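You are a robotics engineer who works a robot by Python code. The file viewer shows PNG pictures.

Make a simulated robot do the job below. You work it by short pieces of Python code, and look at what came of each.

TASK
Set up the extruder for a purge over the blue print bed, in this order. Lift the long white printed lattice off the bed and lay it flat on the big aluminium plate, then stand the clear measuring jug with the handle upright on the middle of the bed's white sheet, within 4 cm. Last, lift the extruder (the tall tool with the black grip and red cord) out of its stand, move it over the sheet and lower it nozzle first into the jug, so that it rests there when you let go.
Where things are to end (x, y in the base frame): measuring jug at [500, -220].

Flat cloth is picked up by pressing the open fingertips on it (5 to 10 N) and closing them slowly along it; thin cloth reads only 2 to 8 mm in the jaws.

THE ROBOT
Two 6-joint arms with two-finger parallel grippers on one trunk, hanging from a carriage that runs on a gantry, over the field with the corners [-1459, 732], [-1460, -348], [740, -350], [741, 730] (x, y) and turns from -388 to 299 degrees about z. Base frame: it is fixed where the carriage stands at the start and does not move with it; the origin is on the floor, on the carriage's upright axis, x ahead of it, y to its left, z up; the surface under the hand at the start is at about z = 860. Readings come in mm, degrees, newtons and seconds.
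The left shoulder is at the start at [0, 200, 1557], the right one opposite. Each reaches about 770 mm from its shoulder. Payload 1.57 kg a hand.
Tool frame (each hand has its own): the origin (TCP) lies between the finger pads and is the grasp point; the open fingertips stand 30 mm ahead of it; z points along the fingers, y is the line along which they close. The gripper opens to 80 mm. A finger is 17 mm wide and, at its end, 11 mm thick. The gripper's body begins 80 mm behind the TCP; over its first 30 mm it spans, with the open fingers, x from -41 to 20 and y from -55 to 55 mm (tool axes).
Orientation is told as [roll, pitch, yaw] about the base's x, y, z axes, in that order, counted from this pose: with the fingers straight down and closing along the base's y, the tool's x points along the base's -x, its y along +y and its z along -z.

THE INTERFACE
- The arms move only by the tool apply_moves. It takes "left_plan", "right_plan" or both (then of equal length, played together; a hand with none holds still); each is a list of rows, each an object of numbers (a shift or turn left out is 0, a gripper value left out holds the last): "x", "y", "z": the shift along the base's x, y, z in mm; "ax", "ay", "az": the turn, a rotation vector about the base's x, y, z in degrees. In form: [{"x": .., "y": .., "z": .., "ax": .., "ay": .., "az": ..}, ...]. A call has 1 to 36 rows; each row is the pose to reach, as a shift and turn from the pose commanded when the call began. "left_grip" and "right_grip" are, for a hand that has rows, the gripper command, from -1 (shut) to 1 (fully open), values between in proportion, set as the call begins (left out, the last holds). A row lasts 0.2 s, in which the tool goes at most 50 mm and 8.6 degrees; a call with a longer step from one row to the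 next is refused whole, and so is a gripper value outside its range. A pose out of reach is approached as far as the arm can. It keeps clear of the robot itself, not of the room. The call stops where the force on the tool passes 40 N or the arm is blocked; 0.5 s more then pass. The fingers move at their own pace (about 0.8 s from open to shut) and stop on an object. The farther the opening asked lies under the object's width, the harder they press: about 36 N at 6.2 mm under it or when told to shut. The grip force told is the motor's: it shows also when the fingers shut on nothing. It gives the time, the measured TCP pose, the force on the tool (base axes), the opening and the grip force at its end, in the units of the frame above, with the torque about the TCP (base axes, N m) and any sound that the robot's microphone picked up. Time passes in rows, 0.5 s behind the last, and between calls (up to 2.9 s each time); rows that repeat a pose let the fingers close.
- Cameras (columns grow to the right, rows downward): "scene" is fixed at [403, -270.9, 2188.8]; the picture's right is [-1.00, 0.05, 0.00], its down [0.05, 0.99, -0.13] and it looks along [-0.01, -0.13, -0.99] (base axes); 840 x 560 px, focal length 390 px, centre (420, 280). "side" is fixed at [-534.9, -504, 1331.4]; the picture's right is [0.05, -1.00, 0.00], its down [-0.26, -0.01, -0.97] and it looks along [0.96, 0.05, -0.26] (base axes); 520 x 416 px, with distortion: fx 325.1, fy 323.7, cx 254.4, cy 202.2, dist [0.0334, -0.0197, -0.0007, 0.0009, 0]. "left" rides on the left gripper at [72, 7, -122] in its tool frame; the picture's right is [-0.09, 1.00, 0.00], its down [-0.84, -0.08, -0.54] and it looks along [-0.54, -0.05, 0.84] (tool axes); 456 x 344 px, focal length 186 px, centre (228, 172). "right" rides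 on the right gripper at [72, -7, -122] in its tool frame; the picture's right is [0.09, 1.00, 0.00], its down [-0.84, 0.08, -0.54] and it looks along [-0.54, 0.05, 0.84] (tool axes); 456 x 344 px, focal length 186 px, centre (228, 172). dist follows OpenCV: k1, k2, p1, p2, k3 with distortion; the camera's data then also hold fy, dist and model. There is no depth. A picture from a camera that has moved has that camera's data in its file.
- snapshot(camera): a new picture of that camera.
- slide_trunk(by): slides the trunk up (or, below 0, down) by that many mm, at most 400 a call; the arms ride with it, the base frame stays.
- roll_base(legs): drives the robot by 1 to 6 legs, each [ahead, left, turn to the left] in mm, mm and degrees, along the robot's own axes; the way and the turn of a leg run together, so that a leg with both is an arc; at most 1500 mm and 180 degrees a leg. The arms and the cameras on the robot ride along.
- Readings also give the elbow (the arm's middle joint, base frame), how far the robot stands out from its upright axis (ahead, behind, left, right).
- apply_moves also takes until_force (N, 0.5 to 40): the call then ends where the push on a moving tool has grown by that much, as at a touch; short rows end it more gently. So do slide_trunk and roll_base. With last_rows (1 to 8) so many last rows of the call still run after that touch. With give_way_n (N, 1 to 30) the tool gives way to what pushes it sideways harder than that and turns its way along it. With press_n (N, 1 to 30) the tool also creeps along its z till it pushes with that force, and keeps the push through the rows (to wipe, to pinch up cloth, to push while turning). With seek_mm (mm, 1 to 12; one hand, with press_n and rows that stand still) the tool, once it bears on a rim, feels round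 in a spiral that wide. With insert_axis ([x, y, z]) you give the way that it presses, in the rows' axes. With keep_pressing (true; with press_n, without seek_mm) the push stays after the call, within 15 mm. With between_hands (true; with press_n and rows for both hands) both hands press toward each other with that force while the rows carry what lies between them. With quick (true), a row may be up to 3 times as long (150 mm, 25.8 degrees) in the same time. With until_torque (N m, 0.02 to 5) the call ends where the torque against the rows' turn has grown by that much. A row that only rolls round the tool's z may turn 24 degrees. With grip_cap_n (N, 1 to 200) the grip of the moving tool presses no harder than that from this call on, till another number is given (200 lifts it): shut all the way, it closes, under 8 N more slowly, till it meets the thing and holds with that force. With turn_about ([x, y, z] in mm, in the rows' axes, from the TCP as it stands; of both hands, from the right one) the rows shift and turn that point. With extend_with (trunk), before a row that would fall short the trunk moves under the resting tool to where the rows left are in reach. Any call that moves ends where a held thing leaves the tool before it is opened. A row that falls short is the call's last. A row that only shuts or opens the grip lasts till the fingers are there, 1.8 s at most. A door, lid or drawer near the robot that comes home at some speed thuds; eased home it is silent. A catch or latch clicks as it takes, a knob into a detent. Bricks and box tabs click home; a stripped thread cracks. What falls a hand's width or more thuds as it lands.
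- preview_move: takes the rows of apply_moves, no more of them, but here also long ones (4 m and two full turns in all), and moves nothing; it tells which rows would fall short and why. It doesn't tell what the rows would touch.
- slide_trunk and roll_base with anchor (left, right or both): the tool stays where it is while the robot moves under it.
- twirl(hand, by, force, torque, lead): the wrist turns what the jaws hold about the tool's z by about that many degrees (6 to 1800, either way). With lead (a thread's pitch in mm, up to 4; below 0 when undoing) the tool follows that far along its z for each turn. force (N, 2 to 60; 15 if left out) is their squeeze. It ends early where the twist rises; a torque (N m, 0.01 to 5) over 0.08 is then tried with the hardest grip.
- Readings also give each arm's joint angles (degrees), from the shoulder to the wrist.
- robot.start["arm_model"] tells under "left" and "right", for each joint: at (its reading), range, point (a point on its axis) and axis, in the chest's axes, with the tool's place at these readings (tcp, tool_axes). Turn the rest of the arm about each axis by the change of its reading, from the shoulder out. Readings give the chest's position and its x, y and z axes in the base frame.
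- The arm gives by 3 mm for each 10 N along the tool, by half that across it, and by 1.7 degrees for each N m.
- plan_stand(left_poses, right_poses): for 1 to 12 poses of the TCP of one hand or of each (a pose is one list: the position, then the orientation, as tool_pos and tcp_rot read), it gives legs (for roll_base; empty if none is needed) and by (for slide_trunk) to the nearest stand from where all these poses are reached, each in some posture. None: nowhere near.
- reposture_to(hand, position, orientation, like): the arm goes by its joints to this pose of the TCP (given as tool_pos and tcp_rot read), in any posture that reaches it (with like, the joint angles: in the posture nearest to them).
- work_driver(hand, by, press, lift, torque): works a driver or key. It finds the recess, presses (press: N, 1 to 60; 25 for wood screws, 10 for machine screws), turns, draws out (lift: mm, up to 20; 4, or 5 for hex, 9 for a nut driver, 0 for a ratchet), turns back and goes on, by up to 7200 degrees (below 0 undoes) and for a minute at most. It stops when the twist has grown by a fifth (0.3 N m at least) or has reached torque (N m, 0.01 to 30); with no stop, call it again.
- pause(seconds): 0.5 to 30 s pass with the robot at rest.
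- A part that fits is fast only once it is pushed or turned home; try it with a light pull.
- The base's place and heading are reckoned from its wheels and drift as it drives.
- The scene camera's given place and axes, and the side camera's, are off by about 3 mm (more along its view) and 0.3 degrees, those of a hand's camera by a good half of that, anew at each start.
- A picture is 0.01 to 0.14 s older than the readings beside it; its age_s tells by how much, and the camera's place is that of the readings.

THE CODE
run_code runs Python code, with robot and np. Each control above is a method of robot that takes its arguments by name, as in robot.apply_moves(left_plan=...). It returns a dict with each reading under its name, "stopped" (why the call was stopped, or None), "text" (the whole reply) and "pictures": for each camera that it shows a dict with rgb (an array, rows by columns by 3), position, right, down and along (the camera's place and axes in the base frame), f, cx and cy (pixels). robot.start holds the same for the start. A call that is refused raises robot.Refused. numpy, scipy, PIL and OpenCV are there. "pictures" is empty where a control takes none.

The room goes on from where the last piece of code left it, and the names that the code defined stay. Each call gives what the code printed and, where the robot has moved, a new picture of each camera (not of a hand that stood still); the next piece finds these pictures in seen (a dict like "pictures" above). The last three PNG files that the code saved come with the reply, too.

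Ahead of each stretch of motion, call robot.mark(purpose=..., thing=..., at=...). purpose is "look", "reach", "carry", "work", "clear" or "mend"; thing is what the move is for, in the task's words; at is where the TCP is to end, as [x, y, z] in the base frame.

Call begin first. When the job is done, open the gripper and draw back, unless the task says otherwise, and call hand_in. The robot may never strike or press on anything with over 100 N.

Request:
begin()

```text
The code runs in /workdir/runs/start0.
t: 0.0
left_tool_pos: [421.4, 198.6, 1000.0]
left_tcp_rot: [0.0, -28.7, 0.1]
left_wrist_force: [0.7, 0.4, 0.0]
left_ft_torque: [0.0, 0.02, -0.01]
left_gripper_width: 80.0
left_finger_force: 0.0
left_joint angles: [0.0, 9.7, 0.0, 72.1, 0.0, -53.2, 0.0]
left_elbow: [85.4, 205.0, 1263.5]
right_tool_pos: [375.1, -401.5, 999.5]
right_tcp_rot: [0.1, -0.1, 0.0]
right_wrist_force: [-0.2, 0.0, -0.1]
right_ft_torque: [0.02, 0.0, -0.02]
right_gripper_width: 80.2
right_finger_force: 0.1
right_joint angles: [28.3, 49.8, 0.0, 5.2, 0.0, -55.0, -28.3]
right_elbow: [219.9, -319.5, 1387.7]
trunk travel left (down, up): [-557.0, 79.0]
robot x, y, heading: [0.4, -1.4, -0.1]
stands out: [442.0, 94.0, 263.0, 457.0]
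chest position: [-0.0, -0.4, 1556.4]
chest axes: [[1.0, 0.0, 0.0], [0.0, 1.0, 0.0], [0.0, 0.0, 1.0]]
at 0 s; pictures: scene, right, left, side
```

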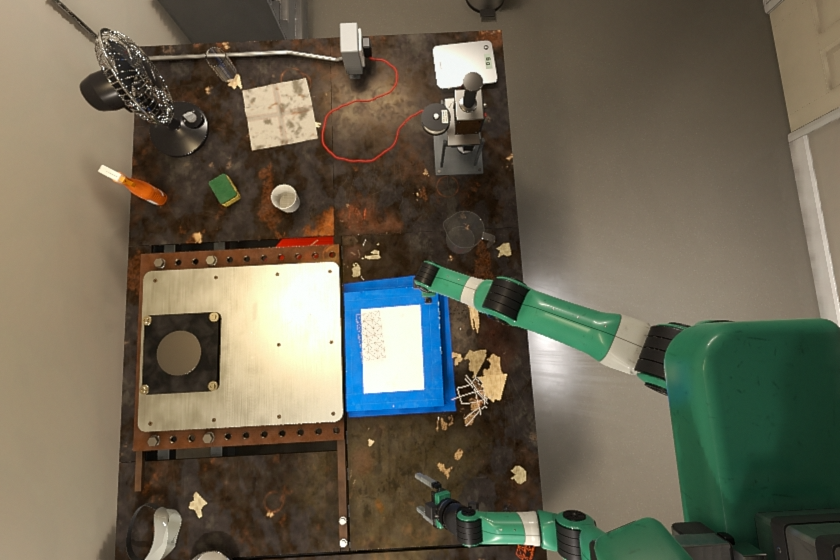

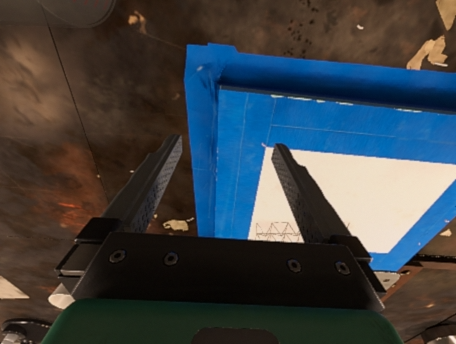

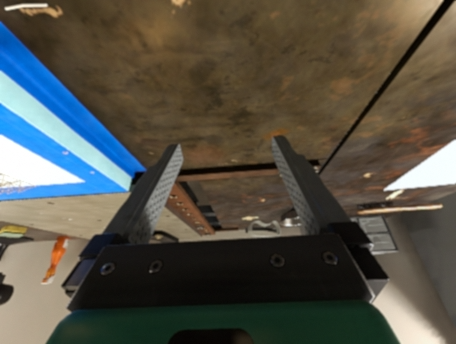

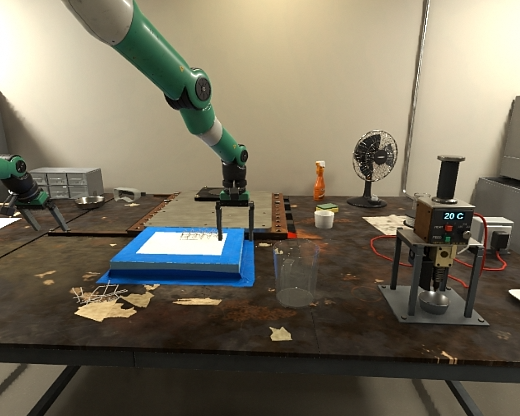

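```python
from PIL import Image
import cv2, json
P=robot.start['pictures']
for k,v in P.items():
    print(k,{a:(b if a!='rgb' else b.shape) for a,b in v.items()})
print({k:v for k,v in robot.start.items() if k not in('pictures','text')})
def crop(pic,box,s,name):
    im=Image.fromarray(np.asarray(pic['rgb']).astype(np.uint8)).crop(box)
    im=im.resize((im.width*s,im.height*s),Image.BICUBIC); im.save(name); return im
crop(P['scene'],(330,190,530,430),5,'a.png')
crop(P['scene'],(390,30,530,190),7,'b.png')
crop(P['side'],(360,140,520,340),6,'c.png')
```

```text
scene {'position': array([ 403. , -270.9, 2188.8]), 'right': array([-0.9986,  0.0531,  0.    ]), 'down': array([ 0.0527,  0.9905, -0.1273]), 'along': array([-0.0068, -0.1271, -0.9919]), 'f': 389.7, 'cx': 420.0, 'cy': 280.0, 'age_s': 0.065, 'rgb': (560, 840, 3)}
right {'position': array([ 304.1, -408.6, 1122.9]), 'right': array([-9.310e-02,  9.956e-01, -9.000e-04]), 'down': array([0.8363, 0.0787, 0.5426]), 'along': array([ 0.5404,  0.0498, -0.8399]), 'f': 185.9, 'cx': 228.0, 'cy': 172.0, 'age_s': 0.081, 'rgb': (344, 456, 3)}
left {'position': array([ 297.7,  206.8, 1072.5]), 'right': array([0.0805, 0.9958, 0.0448]), 'down': array([ 0.4754, -0.0778,  0.8763]), 'along': array([ 0.8761, -0.0492, -0.4797]), 'f': 185.9, 'cx': 228.0, 'cy': 172.0, 'age_s': 0.084, 'rgb': (344, 456, 3)}
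side {'position': array([-534.9, -504. , 1331.4]), 'right': array([ 0.0506, -0.9987,  0.    ]), 'down': array([-0.2583, -0.0131, -0.966 ]), 'along': array([ 0.9647,  0.0489, -0.2587]), 'f': 325.1, 'cx': 254.4, 'cy': 202.2, 'fy': 323.7, 'dist': array([ 0.0334, -0.0197, -0.0007,  0.0009,  0.    ]), 'model': 'radial', 'age_s': 0.073, 'rgb': (416, 520, 3)}
{'stopped': None, 't': 0.0, 'left_tool_pos': [421.4, 198.6, 1000.0], 'left_tcp_rot': [0.0, -28.7, 0.1], 'left_wrist_force': [0.7, 0.4, 0.0], 'left_ft_torque': [0.0, 0.02, -0.01], 'left_gripper_width': 80.0, 'left_finger_force': 0.0, 'left_joint angles': [0.0, 9.7, 0.0, 72.1, 0.0, -53.2, 0.0], 'left_elbow': [85.4, 205.0, 1263.5], 'right_tool_pos': [375.1, -401.5, 999.5], 'right_tcp_rot': [0.1, -0.1, 0.0], 'right_wrist_force': [-0.2, 0.0, -0.1], 'right_ft_torque': [0.02, 0.0, -0.02], 'right_gripper_width': 80.2, 'right_finger_force': 0.1, 'right_joint angles': [28.3, 49.8, 0.0, 5.2, 0.0, -55.0, -28.3], 'right_elbow': [219.9, -319.5, 1387.7], 'trunk travel left (down, up)': [-557.0, 79.0], 'robot x, y, heading': [0.4, -1.4, -0.1], 'stands out': [442.0, 94.0, 263.0, 457.0], 'chest position': [-0.0, -0.4, 1556.4], 'chest axes': [[1.0, 0.0, 0.0], [0.0, 1.0, 0.0], [0.0, 0.0, 1.0]], 'arm_model': {'left': {'at': [0.0, 9.73, 0.0, 72.07, -0.01, -53.15, 0.01], 'range': [[-107.0, 107.0], [-66.0, 124.0], [0.0, 0.0], [2.0, 147.0], [-164.0, 164.0], [-55.0, 115.0], [-172.0, 172.0]], 'point': [[0.0, 199.6, 95.2], [0.0, 199.6, 0.0], [15.4, 199.6, -89.5], [84.2, 199.6, -292.9], [153.9, 199.6, -336.7], [312.1, 199.6, -359.5], [345.7, 199.6, -420.9]], 'axis': [[0.0, 0.0, 1.0], [0.0001, -1.0, 0.0], [0.0, 0.0, 0.0], [0.0001, -1.0, 0.0], [-0.9898, -0.0001, 0.1425], [0.0, -1.0, -0.0001], [-0.4795, -0.0001, 0.8775]], 'slides': [False, False, False,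 False, False, False, False], 'tcp': [420.0, 199.6, -556.9], 'tool_axes': [[-0.8775, -0.0002, -0.4795], [-0.0002, 1.0, 0.0], [0.4795, 0.0001, -0.8775]]}, 'right': {'at': [28.34, 49.81, 0.0, 5.24, -0.01, -55.0, -28.35], 'range': [[-107.0, 107.0], [-66.0, 124.0], [0.0, 0.0], [2.0, 147.0], [-164.0, 164.0], [-55.0, 115.0], [-172.0, 172.0]], 'point': [[0.0, -199.6, 95.2], [0.0, -199.6, 0.0], [61.1, -232.5, -58.6], [222.7, -319.6, -169.9], [260.1, -339.8, -240.4], [375.4, -402.0, -332.0], [375.5, -402.0, -402.0]], 'axis': [[0.0, 0.0, -1.0], [-0.4746, -0.8802, 0.0], [0.0, 0.0, 0.0], [-0.4746, -0.8802, 0.0], [0.7214, -0.389, -0.5729], [-0.4746, -0.8802, 0.0001], [0.0007, -0.0005, -1.0]], 'slides': [False, False, False, False, False, False, False], 'tcp': [375.6, -402.1, -557.0], 'tool_axes': [[-1.0, -0.0003, -0.0007], [-0.0003, 1.0, -0.0005], [0.0007, -0.0005, -1.0]]}}}
at 0 s; pictures: a.png, b.png, c.png
```

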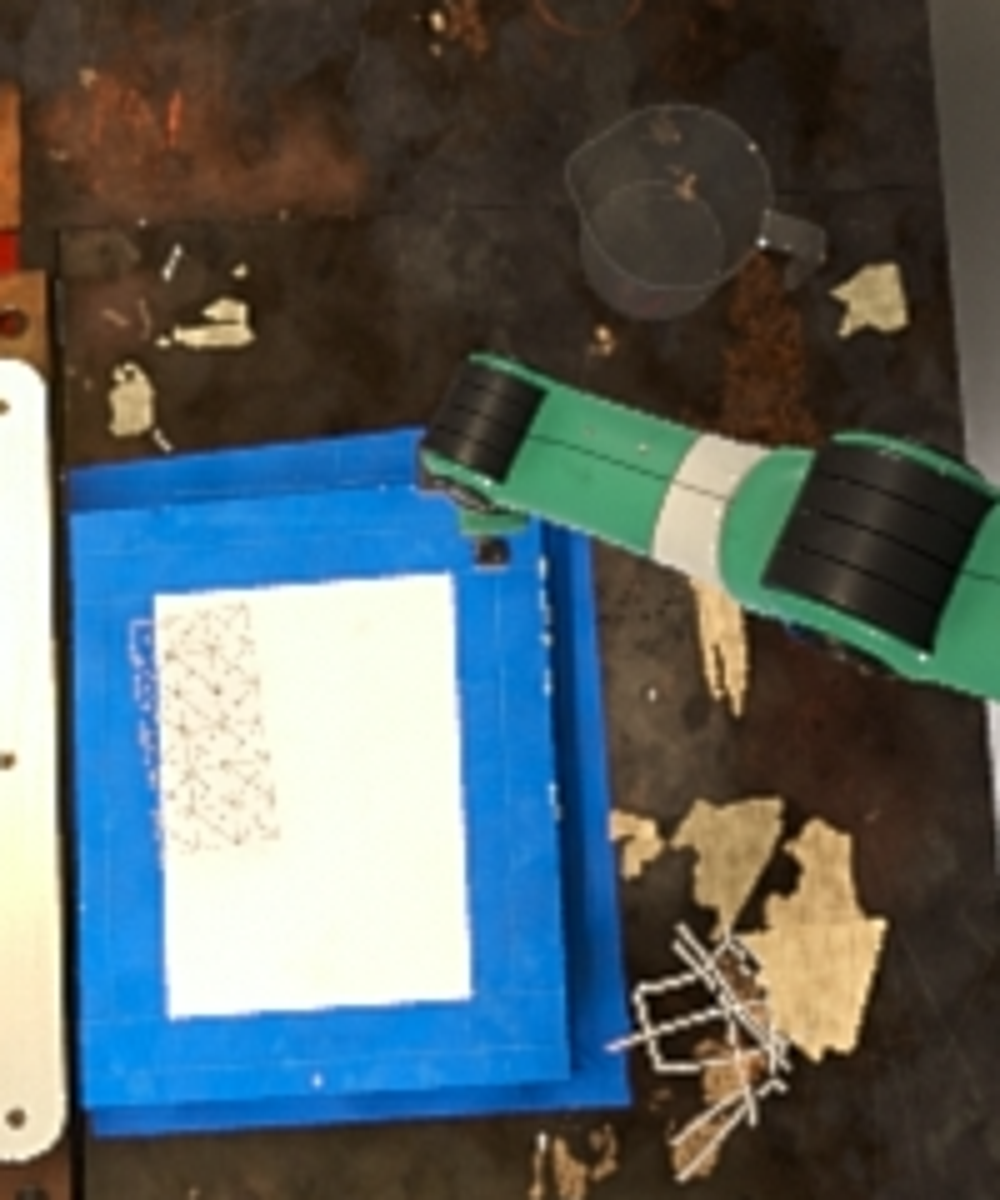

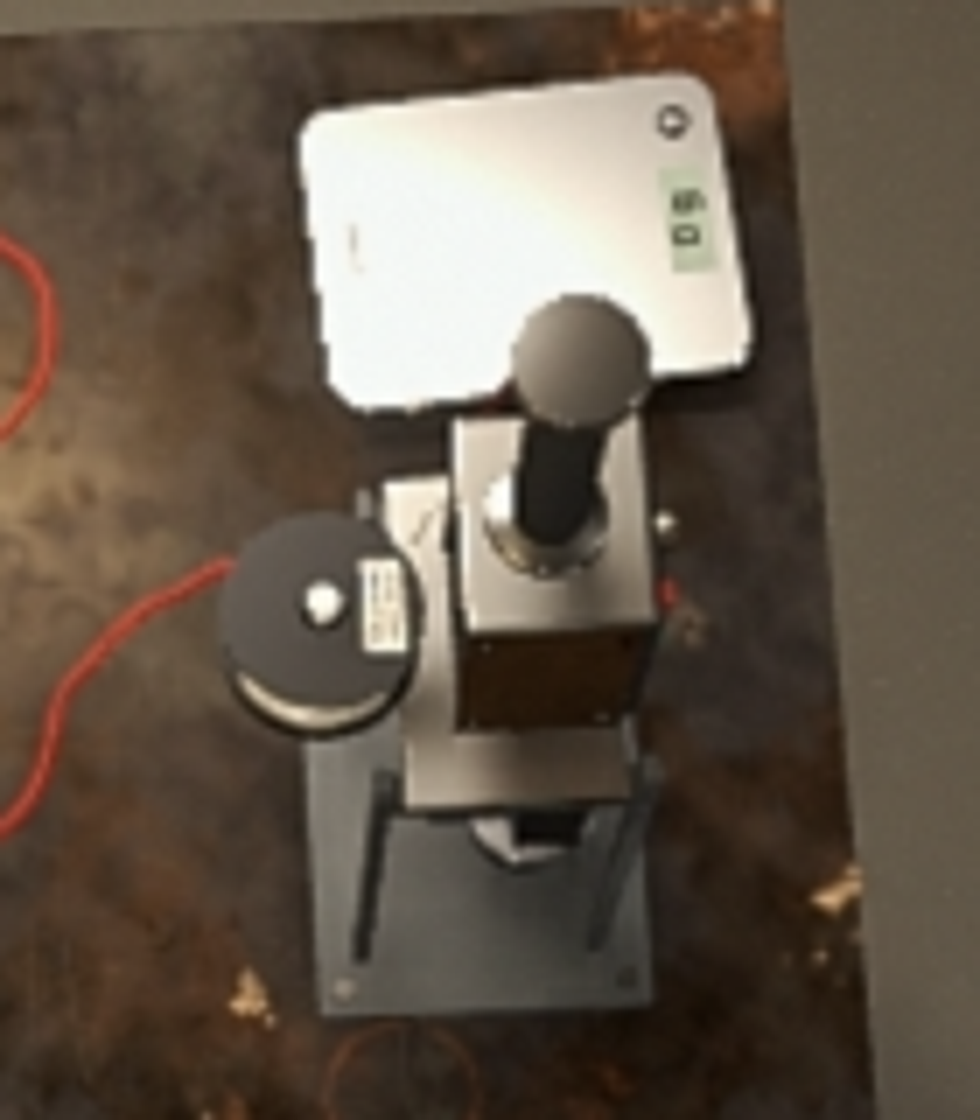

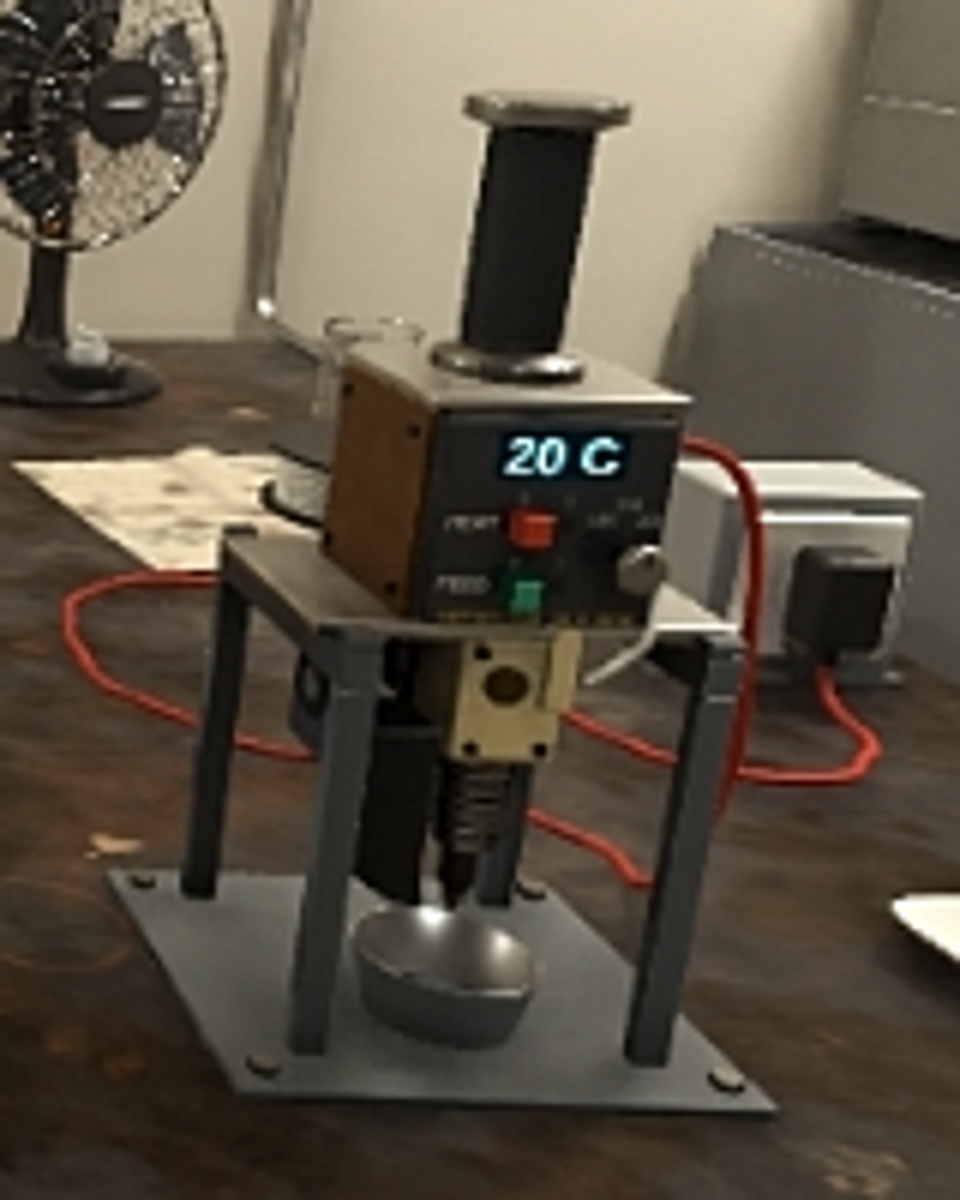

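```python
def avg(cam,n=6):
    ps=[robot.snapshot(camera=cam) for _ in range(n)]
    ps=[p['pictures'][cam] for p in ps]
    q=dict(ps[0]); q['rgb']=np.mean([np.asarray(p['rgb'],float) for p in ps],0)
    return q
S0=avg('scene');D0=avg('side');R0=avg('right');L0=avg('left')
crop(D0,(100,200,260,300),8,'a.png')
crop(D0,(255,225,340,325),10,'b.png')
crop(S0,(345,295,435,405),10,'c.png')
```

```text
at 0 s; pictures: a.png, b.png, c.png
```

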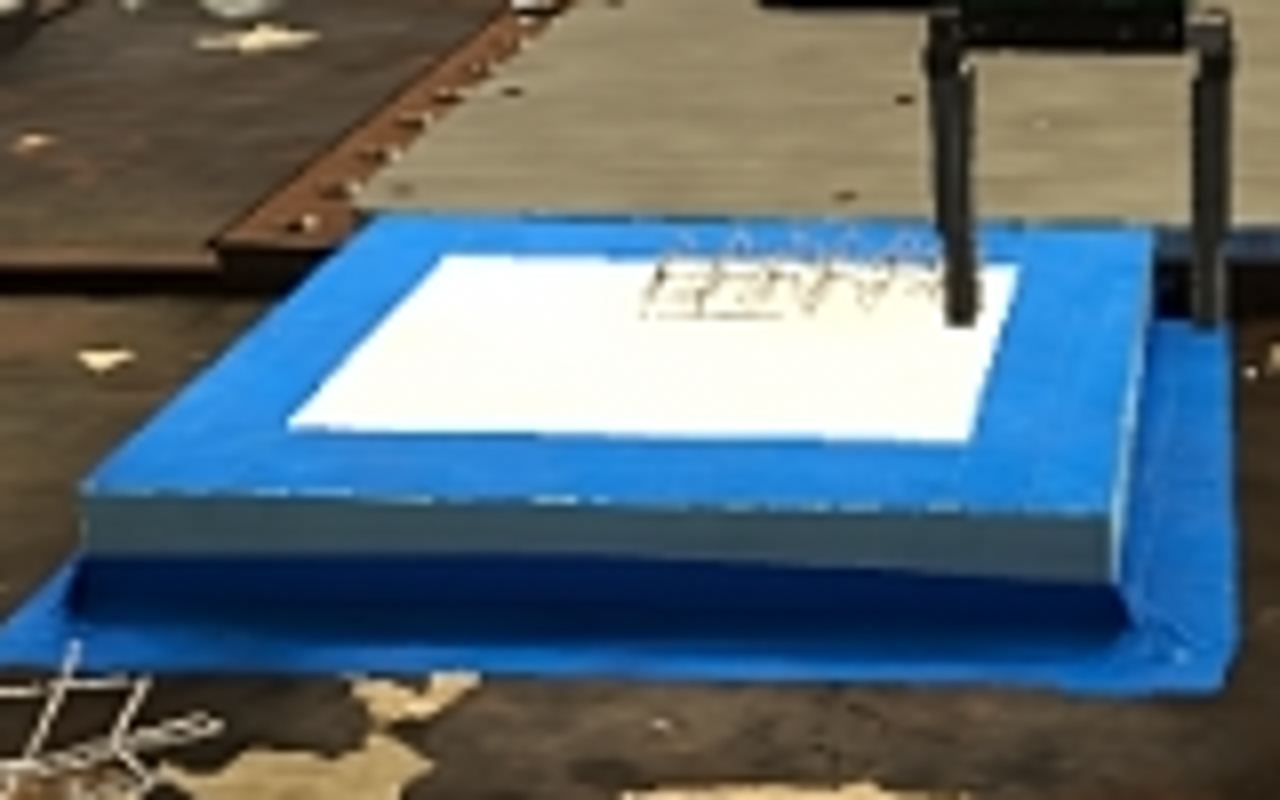

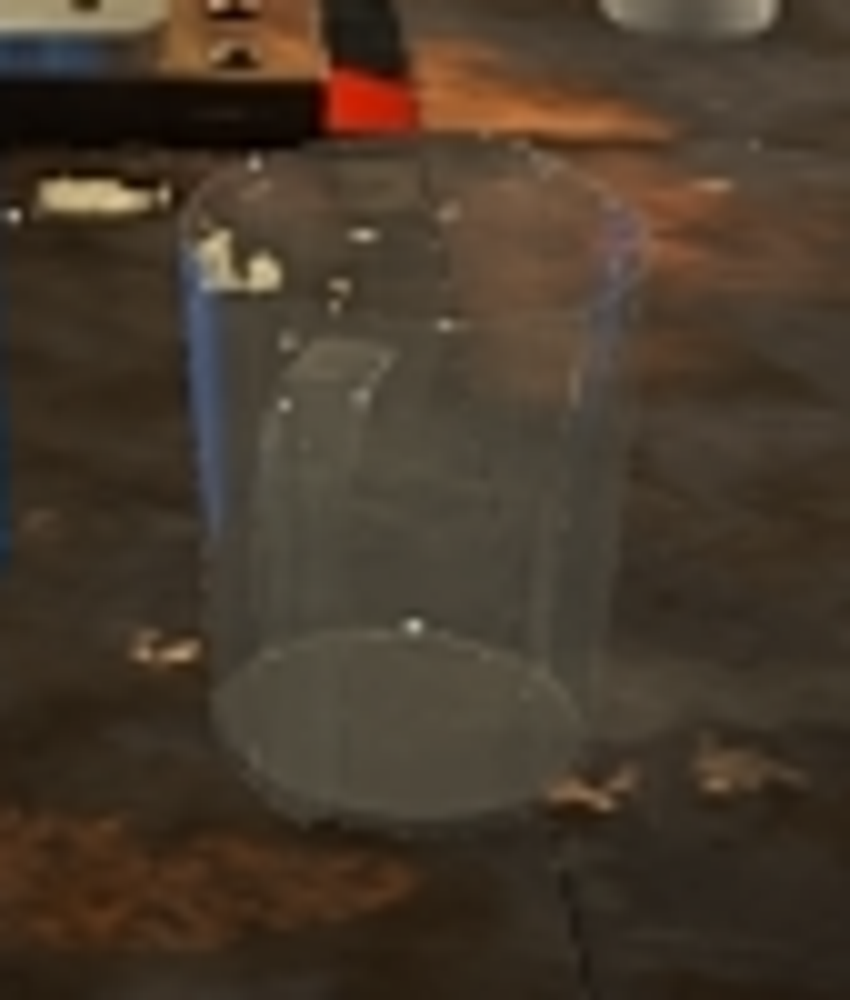

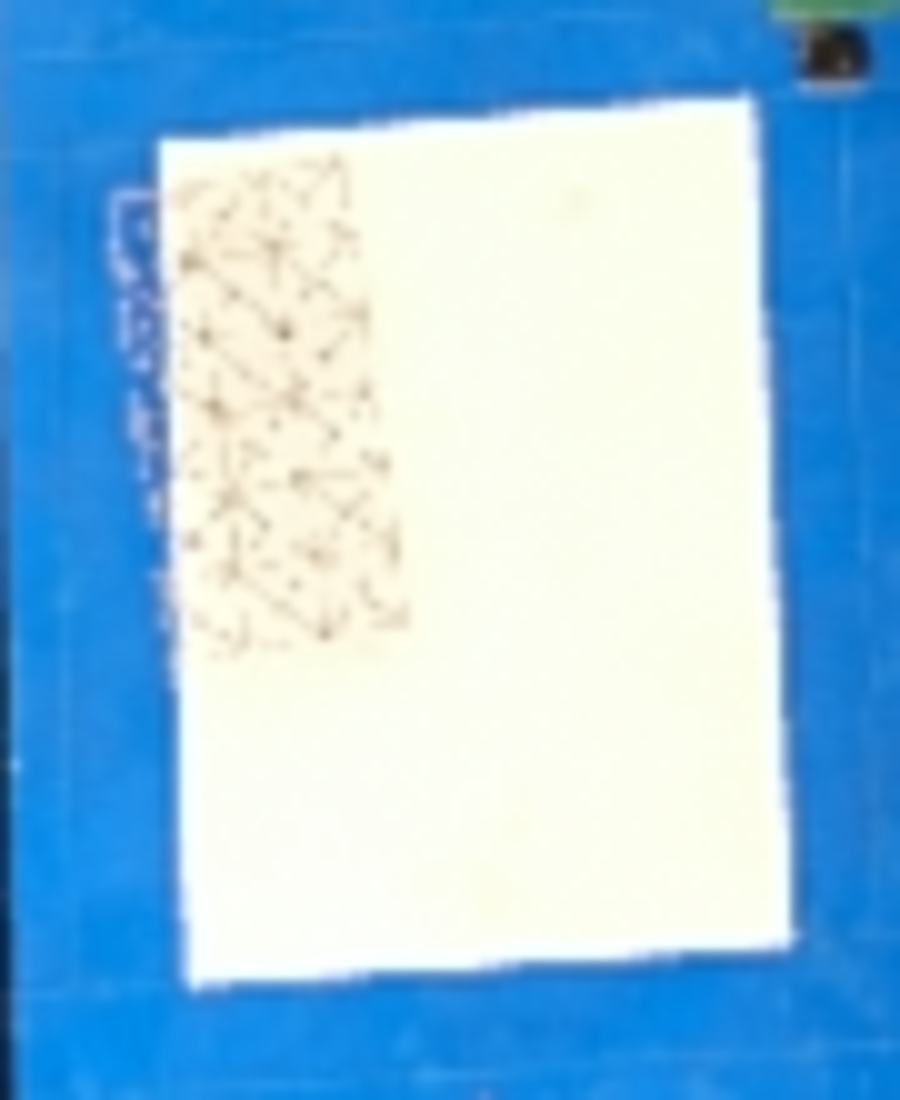

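```python
def ray(p,u,v):
    f=p['f']; fy=p.get('fy',f)
    x=(u-p['cx'])/f; y=(v-p['cy'])/fy
    if p.get('dist') is not None:
        K=np.array([[f,0,p['cx']],[0,fy,p['cy']],[0,0,1]])
        x,y=cv2.undistortPoints(np.array([[[u,v]]],float),K,np.array(p['dist']))[0,0]
    d=np.array(p['along'])+x*np.array(p['right'])+y*np.array(p['down'])
    return np.array(p['position'],float),d/np.linalg.norm(d)
def onz(p,u,v,z):
    o,d=ray(p,u,v); return o+d*(z-o[2])/d[2]
def onax(p,u,v,ax,val):
    o,d=ray(p,u,v); return o+d*(val-o[ax])/d[ax]
def proj(p,X):
    X=np.atleast_2d(np.array(X,float))-p['position']
    x=X@p['right'];y=X@p['down'];z=X@p['along']; x=x/z;y=y/z
    if p.get('dist') is not None:
        k1,k2,p1,p2,k3=p['dist']; r2=x*x+y*y; k=1+k1*r2+k2*r2**2+k3*r2**3
        x,y=x*k+2*p1*x*y+p2*(r2+2*x*x), y*k+p1*(r2+2*y*y)+2*p2*x*y
    return np.c_[p['cx']+p['f']*x,p['cy']+p.get('fy',p['f'])*y]
def tri(*obs):
    A=np.zeros((3,3));b=np.zeros(3);R=[]
    for p,u,v in obs:
        o,d=ray(p,u,v);M=np.eye(3)-np.outer(d,d);A+=M;b+=M@o;R.append((o,M))
    X=np.linalg.solve(A,b)
    return X.round(1),[round(float(np.linalg.norm(M@(X-o))),1) for o,M in R]
np.set_printoptions(suppress=True,precision=1)
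sc=lambda u,v:(S0,345+u/10,295+v/10)
sd=lambda u,v:(D0,100+u/8,200+v/8)
print('sheet')
print(tri(sc(160,141),sd(1019,266)))
print(tri(sc(753,94),sd(968,441),(R0,266,148)))
print(tri(sc(795,945),sd(286,428)))
print(tri(sc(190,989),sd(446,256)))
s5=lambda u,v:(S0,330+u/5,190+v/5)
print('bed',tri(s5(570,1078),sd(80,490)),tri(s5(632,1106),sd(-30,660)))
s7=lambda u,v:(S0,390+u/7,30+v/7)
d6=lambda u,v:(D0,360+u/6,140+v/6)
print('cap',tri(s7(581,358),d6(548,100)))
print('box front left top',tri(s7(655,628),d6(437,406)))
print('box front right top',tri(s7(641,414),d6(691,399)))
print('box back left top',tri(s7(468,632),d6(345,351)))
print('base FL',tri(s7(655,1005),d6(240,1092)),'BL',tri(s7(322,1016),d6(108,871)))
print('flange FL',tri(s7(630,800),d6(320,625)),'BL',tri(s7(405,808),d6(226,540)))
print('low collar',tri(s7(546,519),d6(508,358)))
d10=lambda u,v:(D0,255+u/10,225+v/10)
print('jug bottom',tri(s5(652,248),d10(400,722)),'rim',tri(s5(675,197),d10(415,228)))
crop(R0,(170,30,456,290),4,'a.png')
crop(S0,(435,200,505,262),14,'b.png')
crop(D0,(385,185,495,325),9,'c.png')
```

```text
sheet
(array([ 592.4, -347.9,  908.3]), [1.3, 1.3])
(array([ 398.8, -352.7,  908.9]), [2.0, 1.5, 2.4])
(array([398.6, -81.4, 907.4]), [0.1, 0.1])
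(array([592.2, -78. , 908.3]), [0.3, 0.3])
bed (array([339.2, -28.2, 907.6]), [0.4, 0.4]) (array([297.8,  -0.6, 859.4]), [1.3, 1.3])
cap (array([ 229.7, -910.6, 1239.4]), [0.7, 0.7])
box front left top (array([ 187. , -864.4, 1130. ]), [0.8, 0.8])
box front right top (array([ 187.3, -955.1, 1134.5]), [0.6, 0.6])
box back left top (array([ 264.8, -864.8, 1131.7]), [0.1, 0.1])
base FL (array([ 147.9, -809.5,  862.3]), [0.4, 0.4]) BL (array([ 317.3, -812.3,  862.9]), [0.5, 0.5])
flange FL (array([ 186.3, -833. , 1042.1]), [0.7, 0.7]) BL (array([ 286.2, -834.9, 1040.8]), [0.4, 0.4])
low collar (array([ 230. , -909.9, 1138. ]), [0.7, 0.7])
jug bottom (array([ 245.7, -574.2,  859.7]), [1.2, 1.2]) rim (array([ 246.1, -573.5, 1002. ]), [1.0, 1.0])
at 0 s; pictures: a.png, b.png, c.png
```

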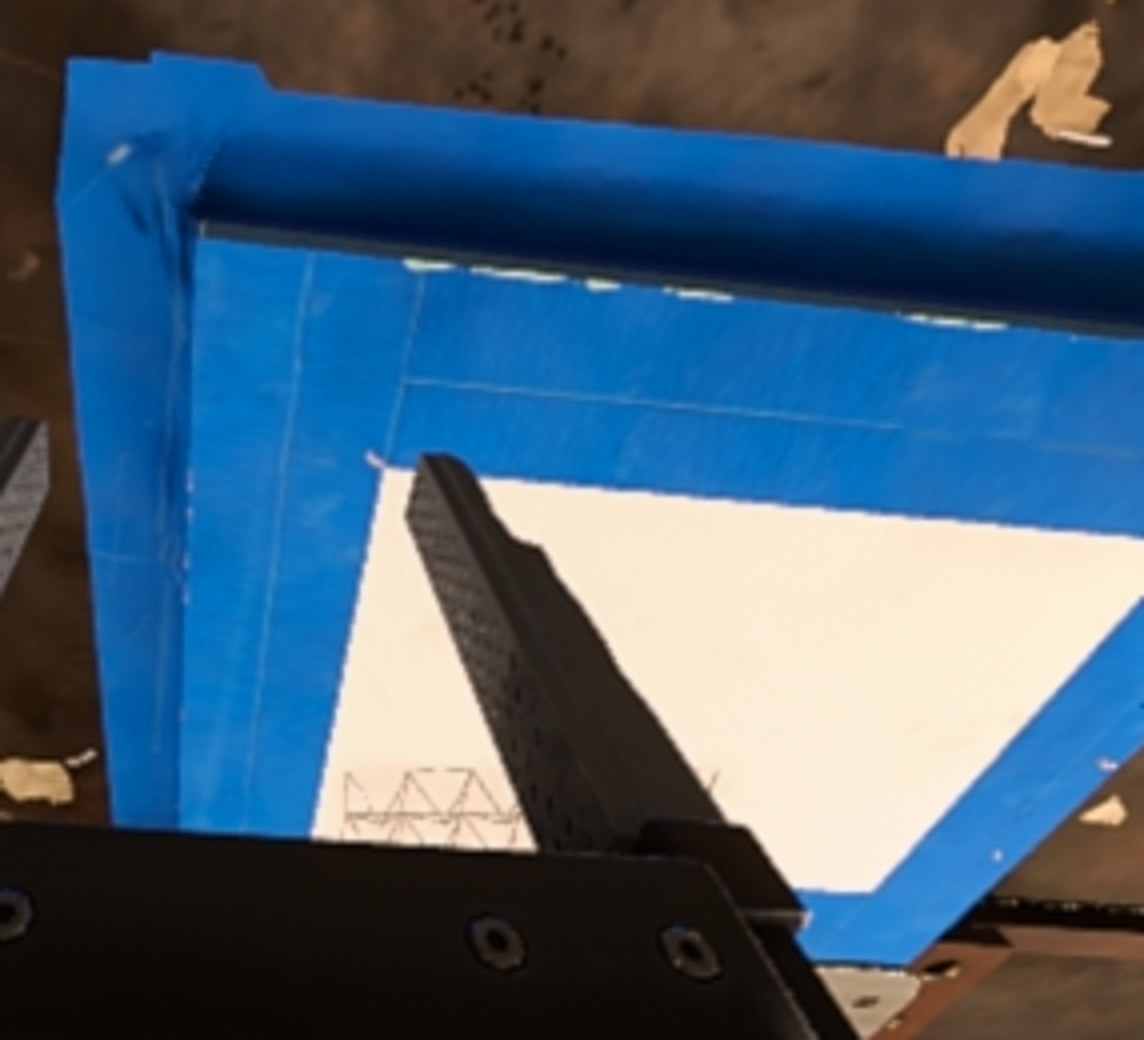

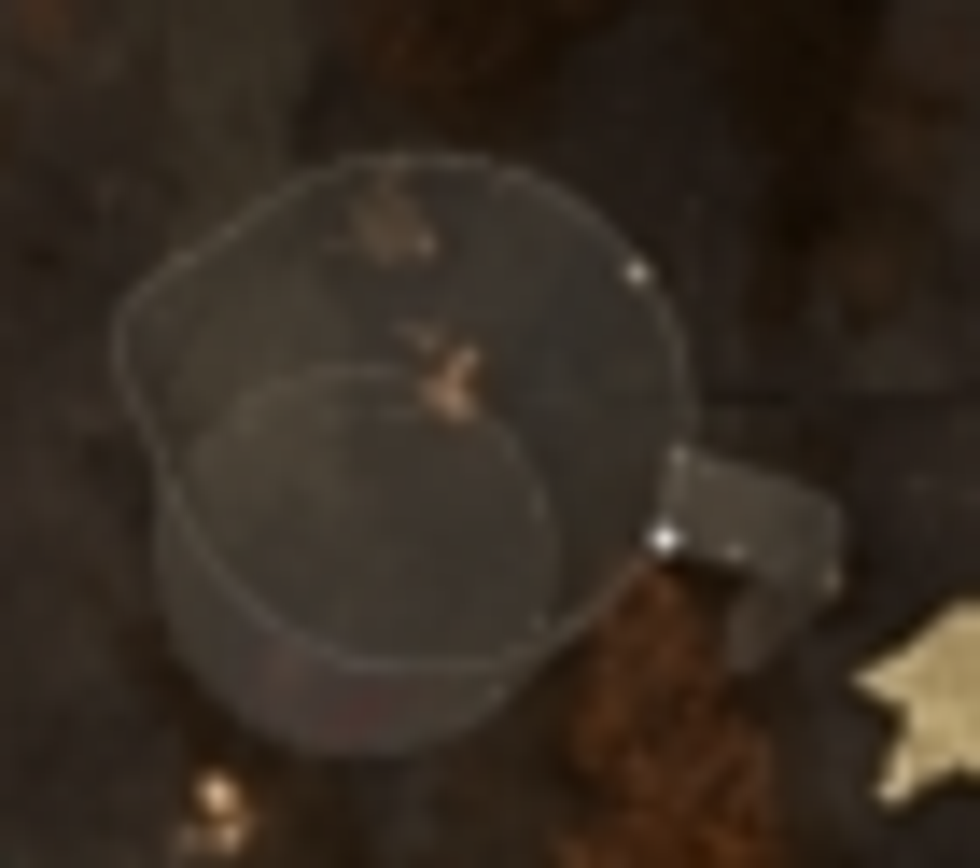

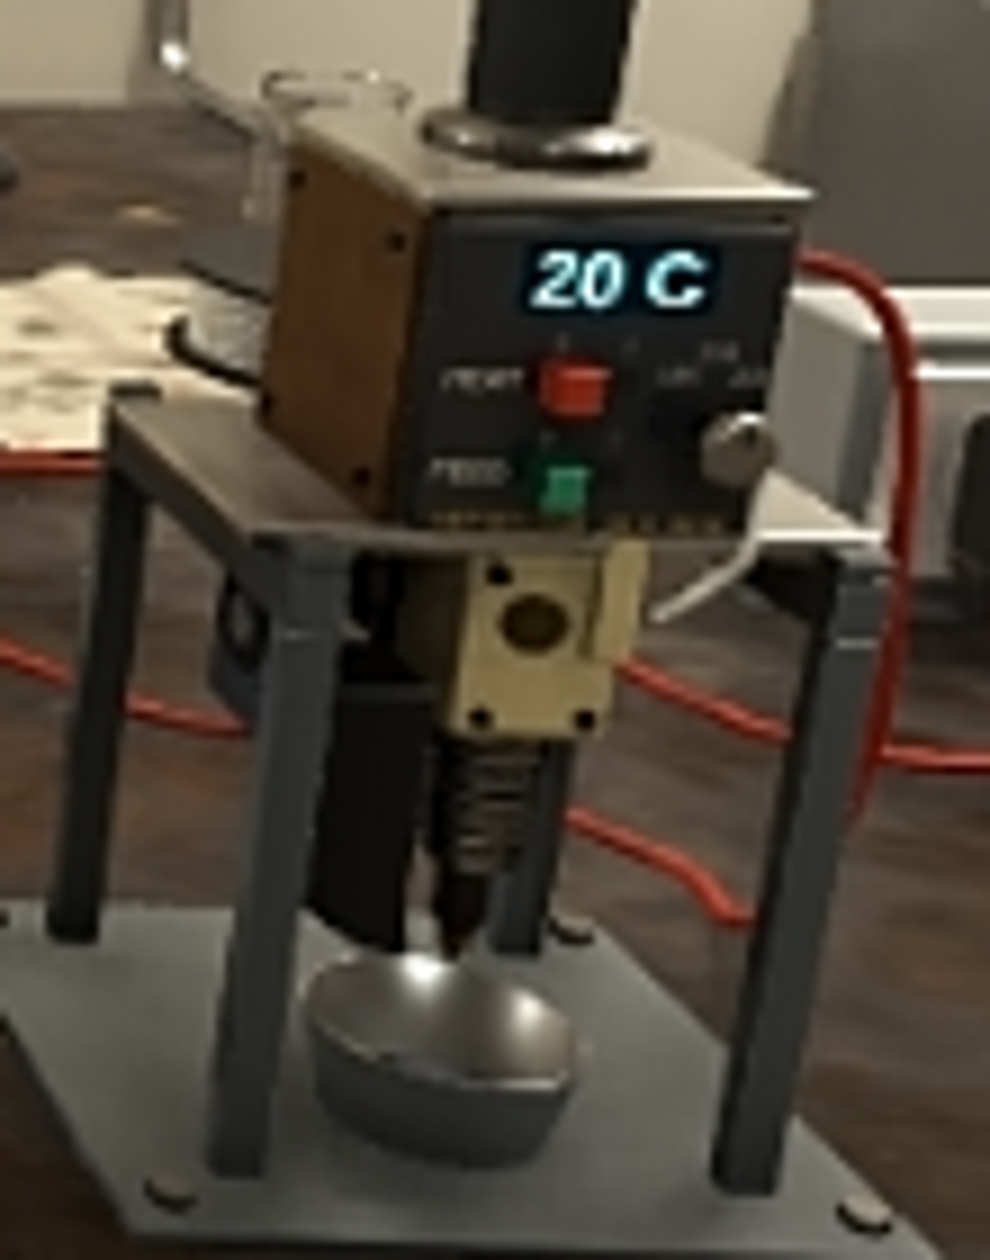

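```python
from scipy.spatial.transform import Rotation as Rot, Slerp
from scipy.optimize import least_squares
R00=np.diag([-1.,1,-1])
def Rrpy(r): return Rot.from_euler('xyz',r,degrees=True)
AM=robot.start['arm_model']
def fk(h,q):
    m=AM[h]; R=np.eye(3); t=np.zeros(3); pts=[]
    for i in range(7):
        a=np.array(m['axis'][i],float); p=np.array(m['point'][i],float)
        pts.append(R@p+t)
        if np.linalg.norm(a)<.5: continue
        Ri=Rot.from_rotvec(a/np.linalg.norm(a)*np.radians(q[i]-m['at'][i])).as_matrix()
        t=R@(p-Ri@p)+t; R=R@Ri
    return R@np.array(m['tcp'])+t, R@np.array(m['tool_axes']).T, np.array(pts)
def ik(h,pos,rpy,base,q0,cz=1556.4):
    Rb=Rrpy([0,0,base[2]]).as_matrix(); p=Rb.T@(np.array(pos,float)-[base[0],base[1],cz]); Rt=Rb.T@Rrpy(rpy).as_matrix()@R00
    idx=[0,1,3,4,5,6]; rg=np.array(AM[h]['range'])[idx]
    def res(x):
        q=np.zeros(7);q[idx]=x;a,b,_=fk(h,q)
        return np.r_[a-p,200*Rot.from_matrix(b@Rt.T).as_rotvec()]
    s=least_squares(res,np.clip(np.array(q0,float)[idx],rg[:,0]+.1,rg[:,1]-.1),bounds=(rg[:,0],rg[:,1]))
    q=np.zeros(7);q[idx]=s.x
    return q,round(float(np.linalg.norm(s.fun)),1)
q=[20,30,0,30,0,-40,0]
for base,pos,rpy in [((220,0,0),(565,-270,1000),(0,0,-85)),((220,0,0),(565,-270,940),(0,0,-85)),((440,0,0),(790,-270,940),(0,0,-85)),((440,0,0),(790,-270,1000),(0,0,-85)),((440,0,0),(790,-270,1060),(0,0,-85)),
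   ((-50,-220,0),(130,-540,1040),(0,-40,-15)),((-50,-220,0),(160,-550,975),(0,-40,-15)),((-50,-220,0),(160,-550,1060),(0,-40,-15)),((-50,-220,0),(412,-220,1060),(0,-40,0)),((-50,-220,0),(412,-220,1023),(0,-40,0)),
   ((-50,-220,0),(180,-823,1200),(0,-90,-60)),((-50,-220,0),(230,-910,1200),(0,-90,-60)),((-50,-220,0),(230,-910,1370),(0,-90,-60)),((-50,-220,0),(420,-880,1370),(0,-90,-50)),((-50,-220,0),(520,-600,1370),(0,-90,-30)),((-50,-220,0),(500,-220,1370),(0,-90,-10)),((-50,-220,0),(500,-220,1210),(0,-90,-10)),((-50,-220,0),(400,-203,1210),(0,-90,-10))]:
    q,e=ik('right',pos,rpy,base,q); print(base,pos,rpy,q,e)
print('plate holes',tri((S0,330.5,271.5),(D0,263.5,225.3)),tri((S0,331.5,342.3),sd(846,195)),tri((S0,333,413.3),sd(402,189)),tri((S0,278.5,345),sd(904,99)))
for uv in [(112,190),(345,155),(408,625),(178,660)]:
    print(onz(*sc(*uv),908),onz(*sc(*uv),935))
print(onz(R0,170+346/4,30+770/4,909),onz(R0,170+718/4,30+772/4,909),onz(*sd(645,317),909))
crop(S0,(120,225,370,560),4,'a.png')
crop(D0,(30,170,330,260),5,'b.png')
crop(S0,(290,10,510,200),5,'c.png')
```

```text
(220, 0, 0) (565, -270, 1000) (0, 0, -85) [ 11.5  47.1   0.    2.   -0.  -55.   73.5] 43.1
(220, 0, 0) (565, -270, 940) (0, 0, -85) [ 11.6  41.6   0.    2.   -0.  -45.4  73.5] 10.0
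(440, 0, 0) (790, -270, 940) (0, 0, -85) [ 11.4  41.9   0.    2.   -0.  -45.2  73.6] 7.4
(440, 0, 0) (790, -270, 1000) (0, 0, -85) [ 11.4  47.4   0.    2.   -0.  -55.   73.6] 40.2
(440, 0, 0) (790, -270, 1060) (0, 0, -85) [ 11.4  50.2   0.    2.   -0.  -55.   73.6] 85.0
(-50, -220, 0) (130, -540, 1040) (0, -40, -15) [  64.1  -32.5    0.   113.3 -144.8   57.5  117.8] 0.0
(-50, -220, 0) (160, -550, 975) (0, -40, -15) [  52.9  -23.4    0.    91.8 -143.1   41.1  119.6] 0.0
(-50, -220, 0) (160, -550, 1060) (0, -40, -15) [  52.9  -28.9    0.   116.6 -152.1   57.5  133.3] 0.0
(-50, -220, 0) (412, -220, 1060) (0, -40, 0) [ -16.2   17.8    0.    62.3 -164.    36.7  172. ] 82.1
(-50, -220, 0) (412, -220, 1023) (0, -40, 0) [-33.2  45.6   0.    2.  -60.3 -26.1  84.6] 16.9
(-50, -220, 0) (180, -823, 1200) (0, -90, -60) [  59.6   -4.9    0.    90.7 -164.    -4.1  164. ] 3.0
(-50, -220, 0) (230, -910, 1200) (0, -90, -60) [  59.1   15.4    0.    65.6 -164.    -8.8  164.2] 6.1
(-50, -220, 0) (230, -910, 1370) (0, -90, -60) [  63.9   17.     0.   102.7 -164.    29.6  166.1] 15.2
(-50, -220, 0) (420, -880, 1370) (0, -90, -50) [  46.3   34.9    0.    70.3 -164.    13.2  164.4] 28.4
(-50, -220, 0) (520, -600, 1370) (0, -90, -30) [  21.    22.4    0.    89.6 -164.    18.2  164.6] 54.2
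(-50, -220, 0) (500, -220, 1370) (0, -90, -10) [ -16.2   19.8    0.    86.2 -164.     5.8  161.8] 109.1
(-50, -220, 0) (500, -220, 1210) (0, -90, -10) [ -36.    34.3    0.    34.9 -109.   -49.5  117.9] 0.0
(-50, -220, 0) (400, -203, 1210) (0, -90, -10) [-46.9  14.    0.   69.7 -94.  -55.   97.5] 8.1
plate holes (array([ 689.6, -478.7,  908.2]), [0.5, 0.5]) (array([ 692.2, -246.4,  907.1]), [0.2, 0.2]) (array([692.5, -21.8, 906.4]), [1.6, 1.6]) (array([ 864.5, -246.2,  905.7]), [0.9, 0.9])
[ 609. -334.  908.] [ 604.6 -332.6  935. ]
[ 532.3 -341.3  908. ] [ 529.5 -339.9  935. ]
[ 518.  -188.8  908. ] [ 515.6 -190.5  935. ]
[ 592.6 -181.6  908. ] [ 588.6 -183.5  935. ]
[ 536.7 -339.5  909. ] [ 523.4 -185.3  909. ] [ 518.5 -191.7  909. ]
at 0 s; pictures: a.png, b.png, c.png
```

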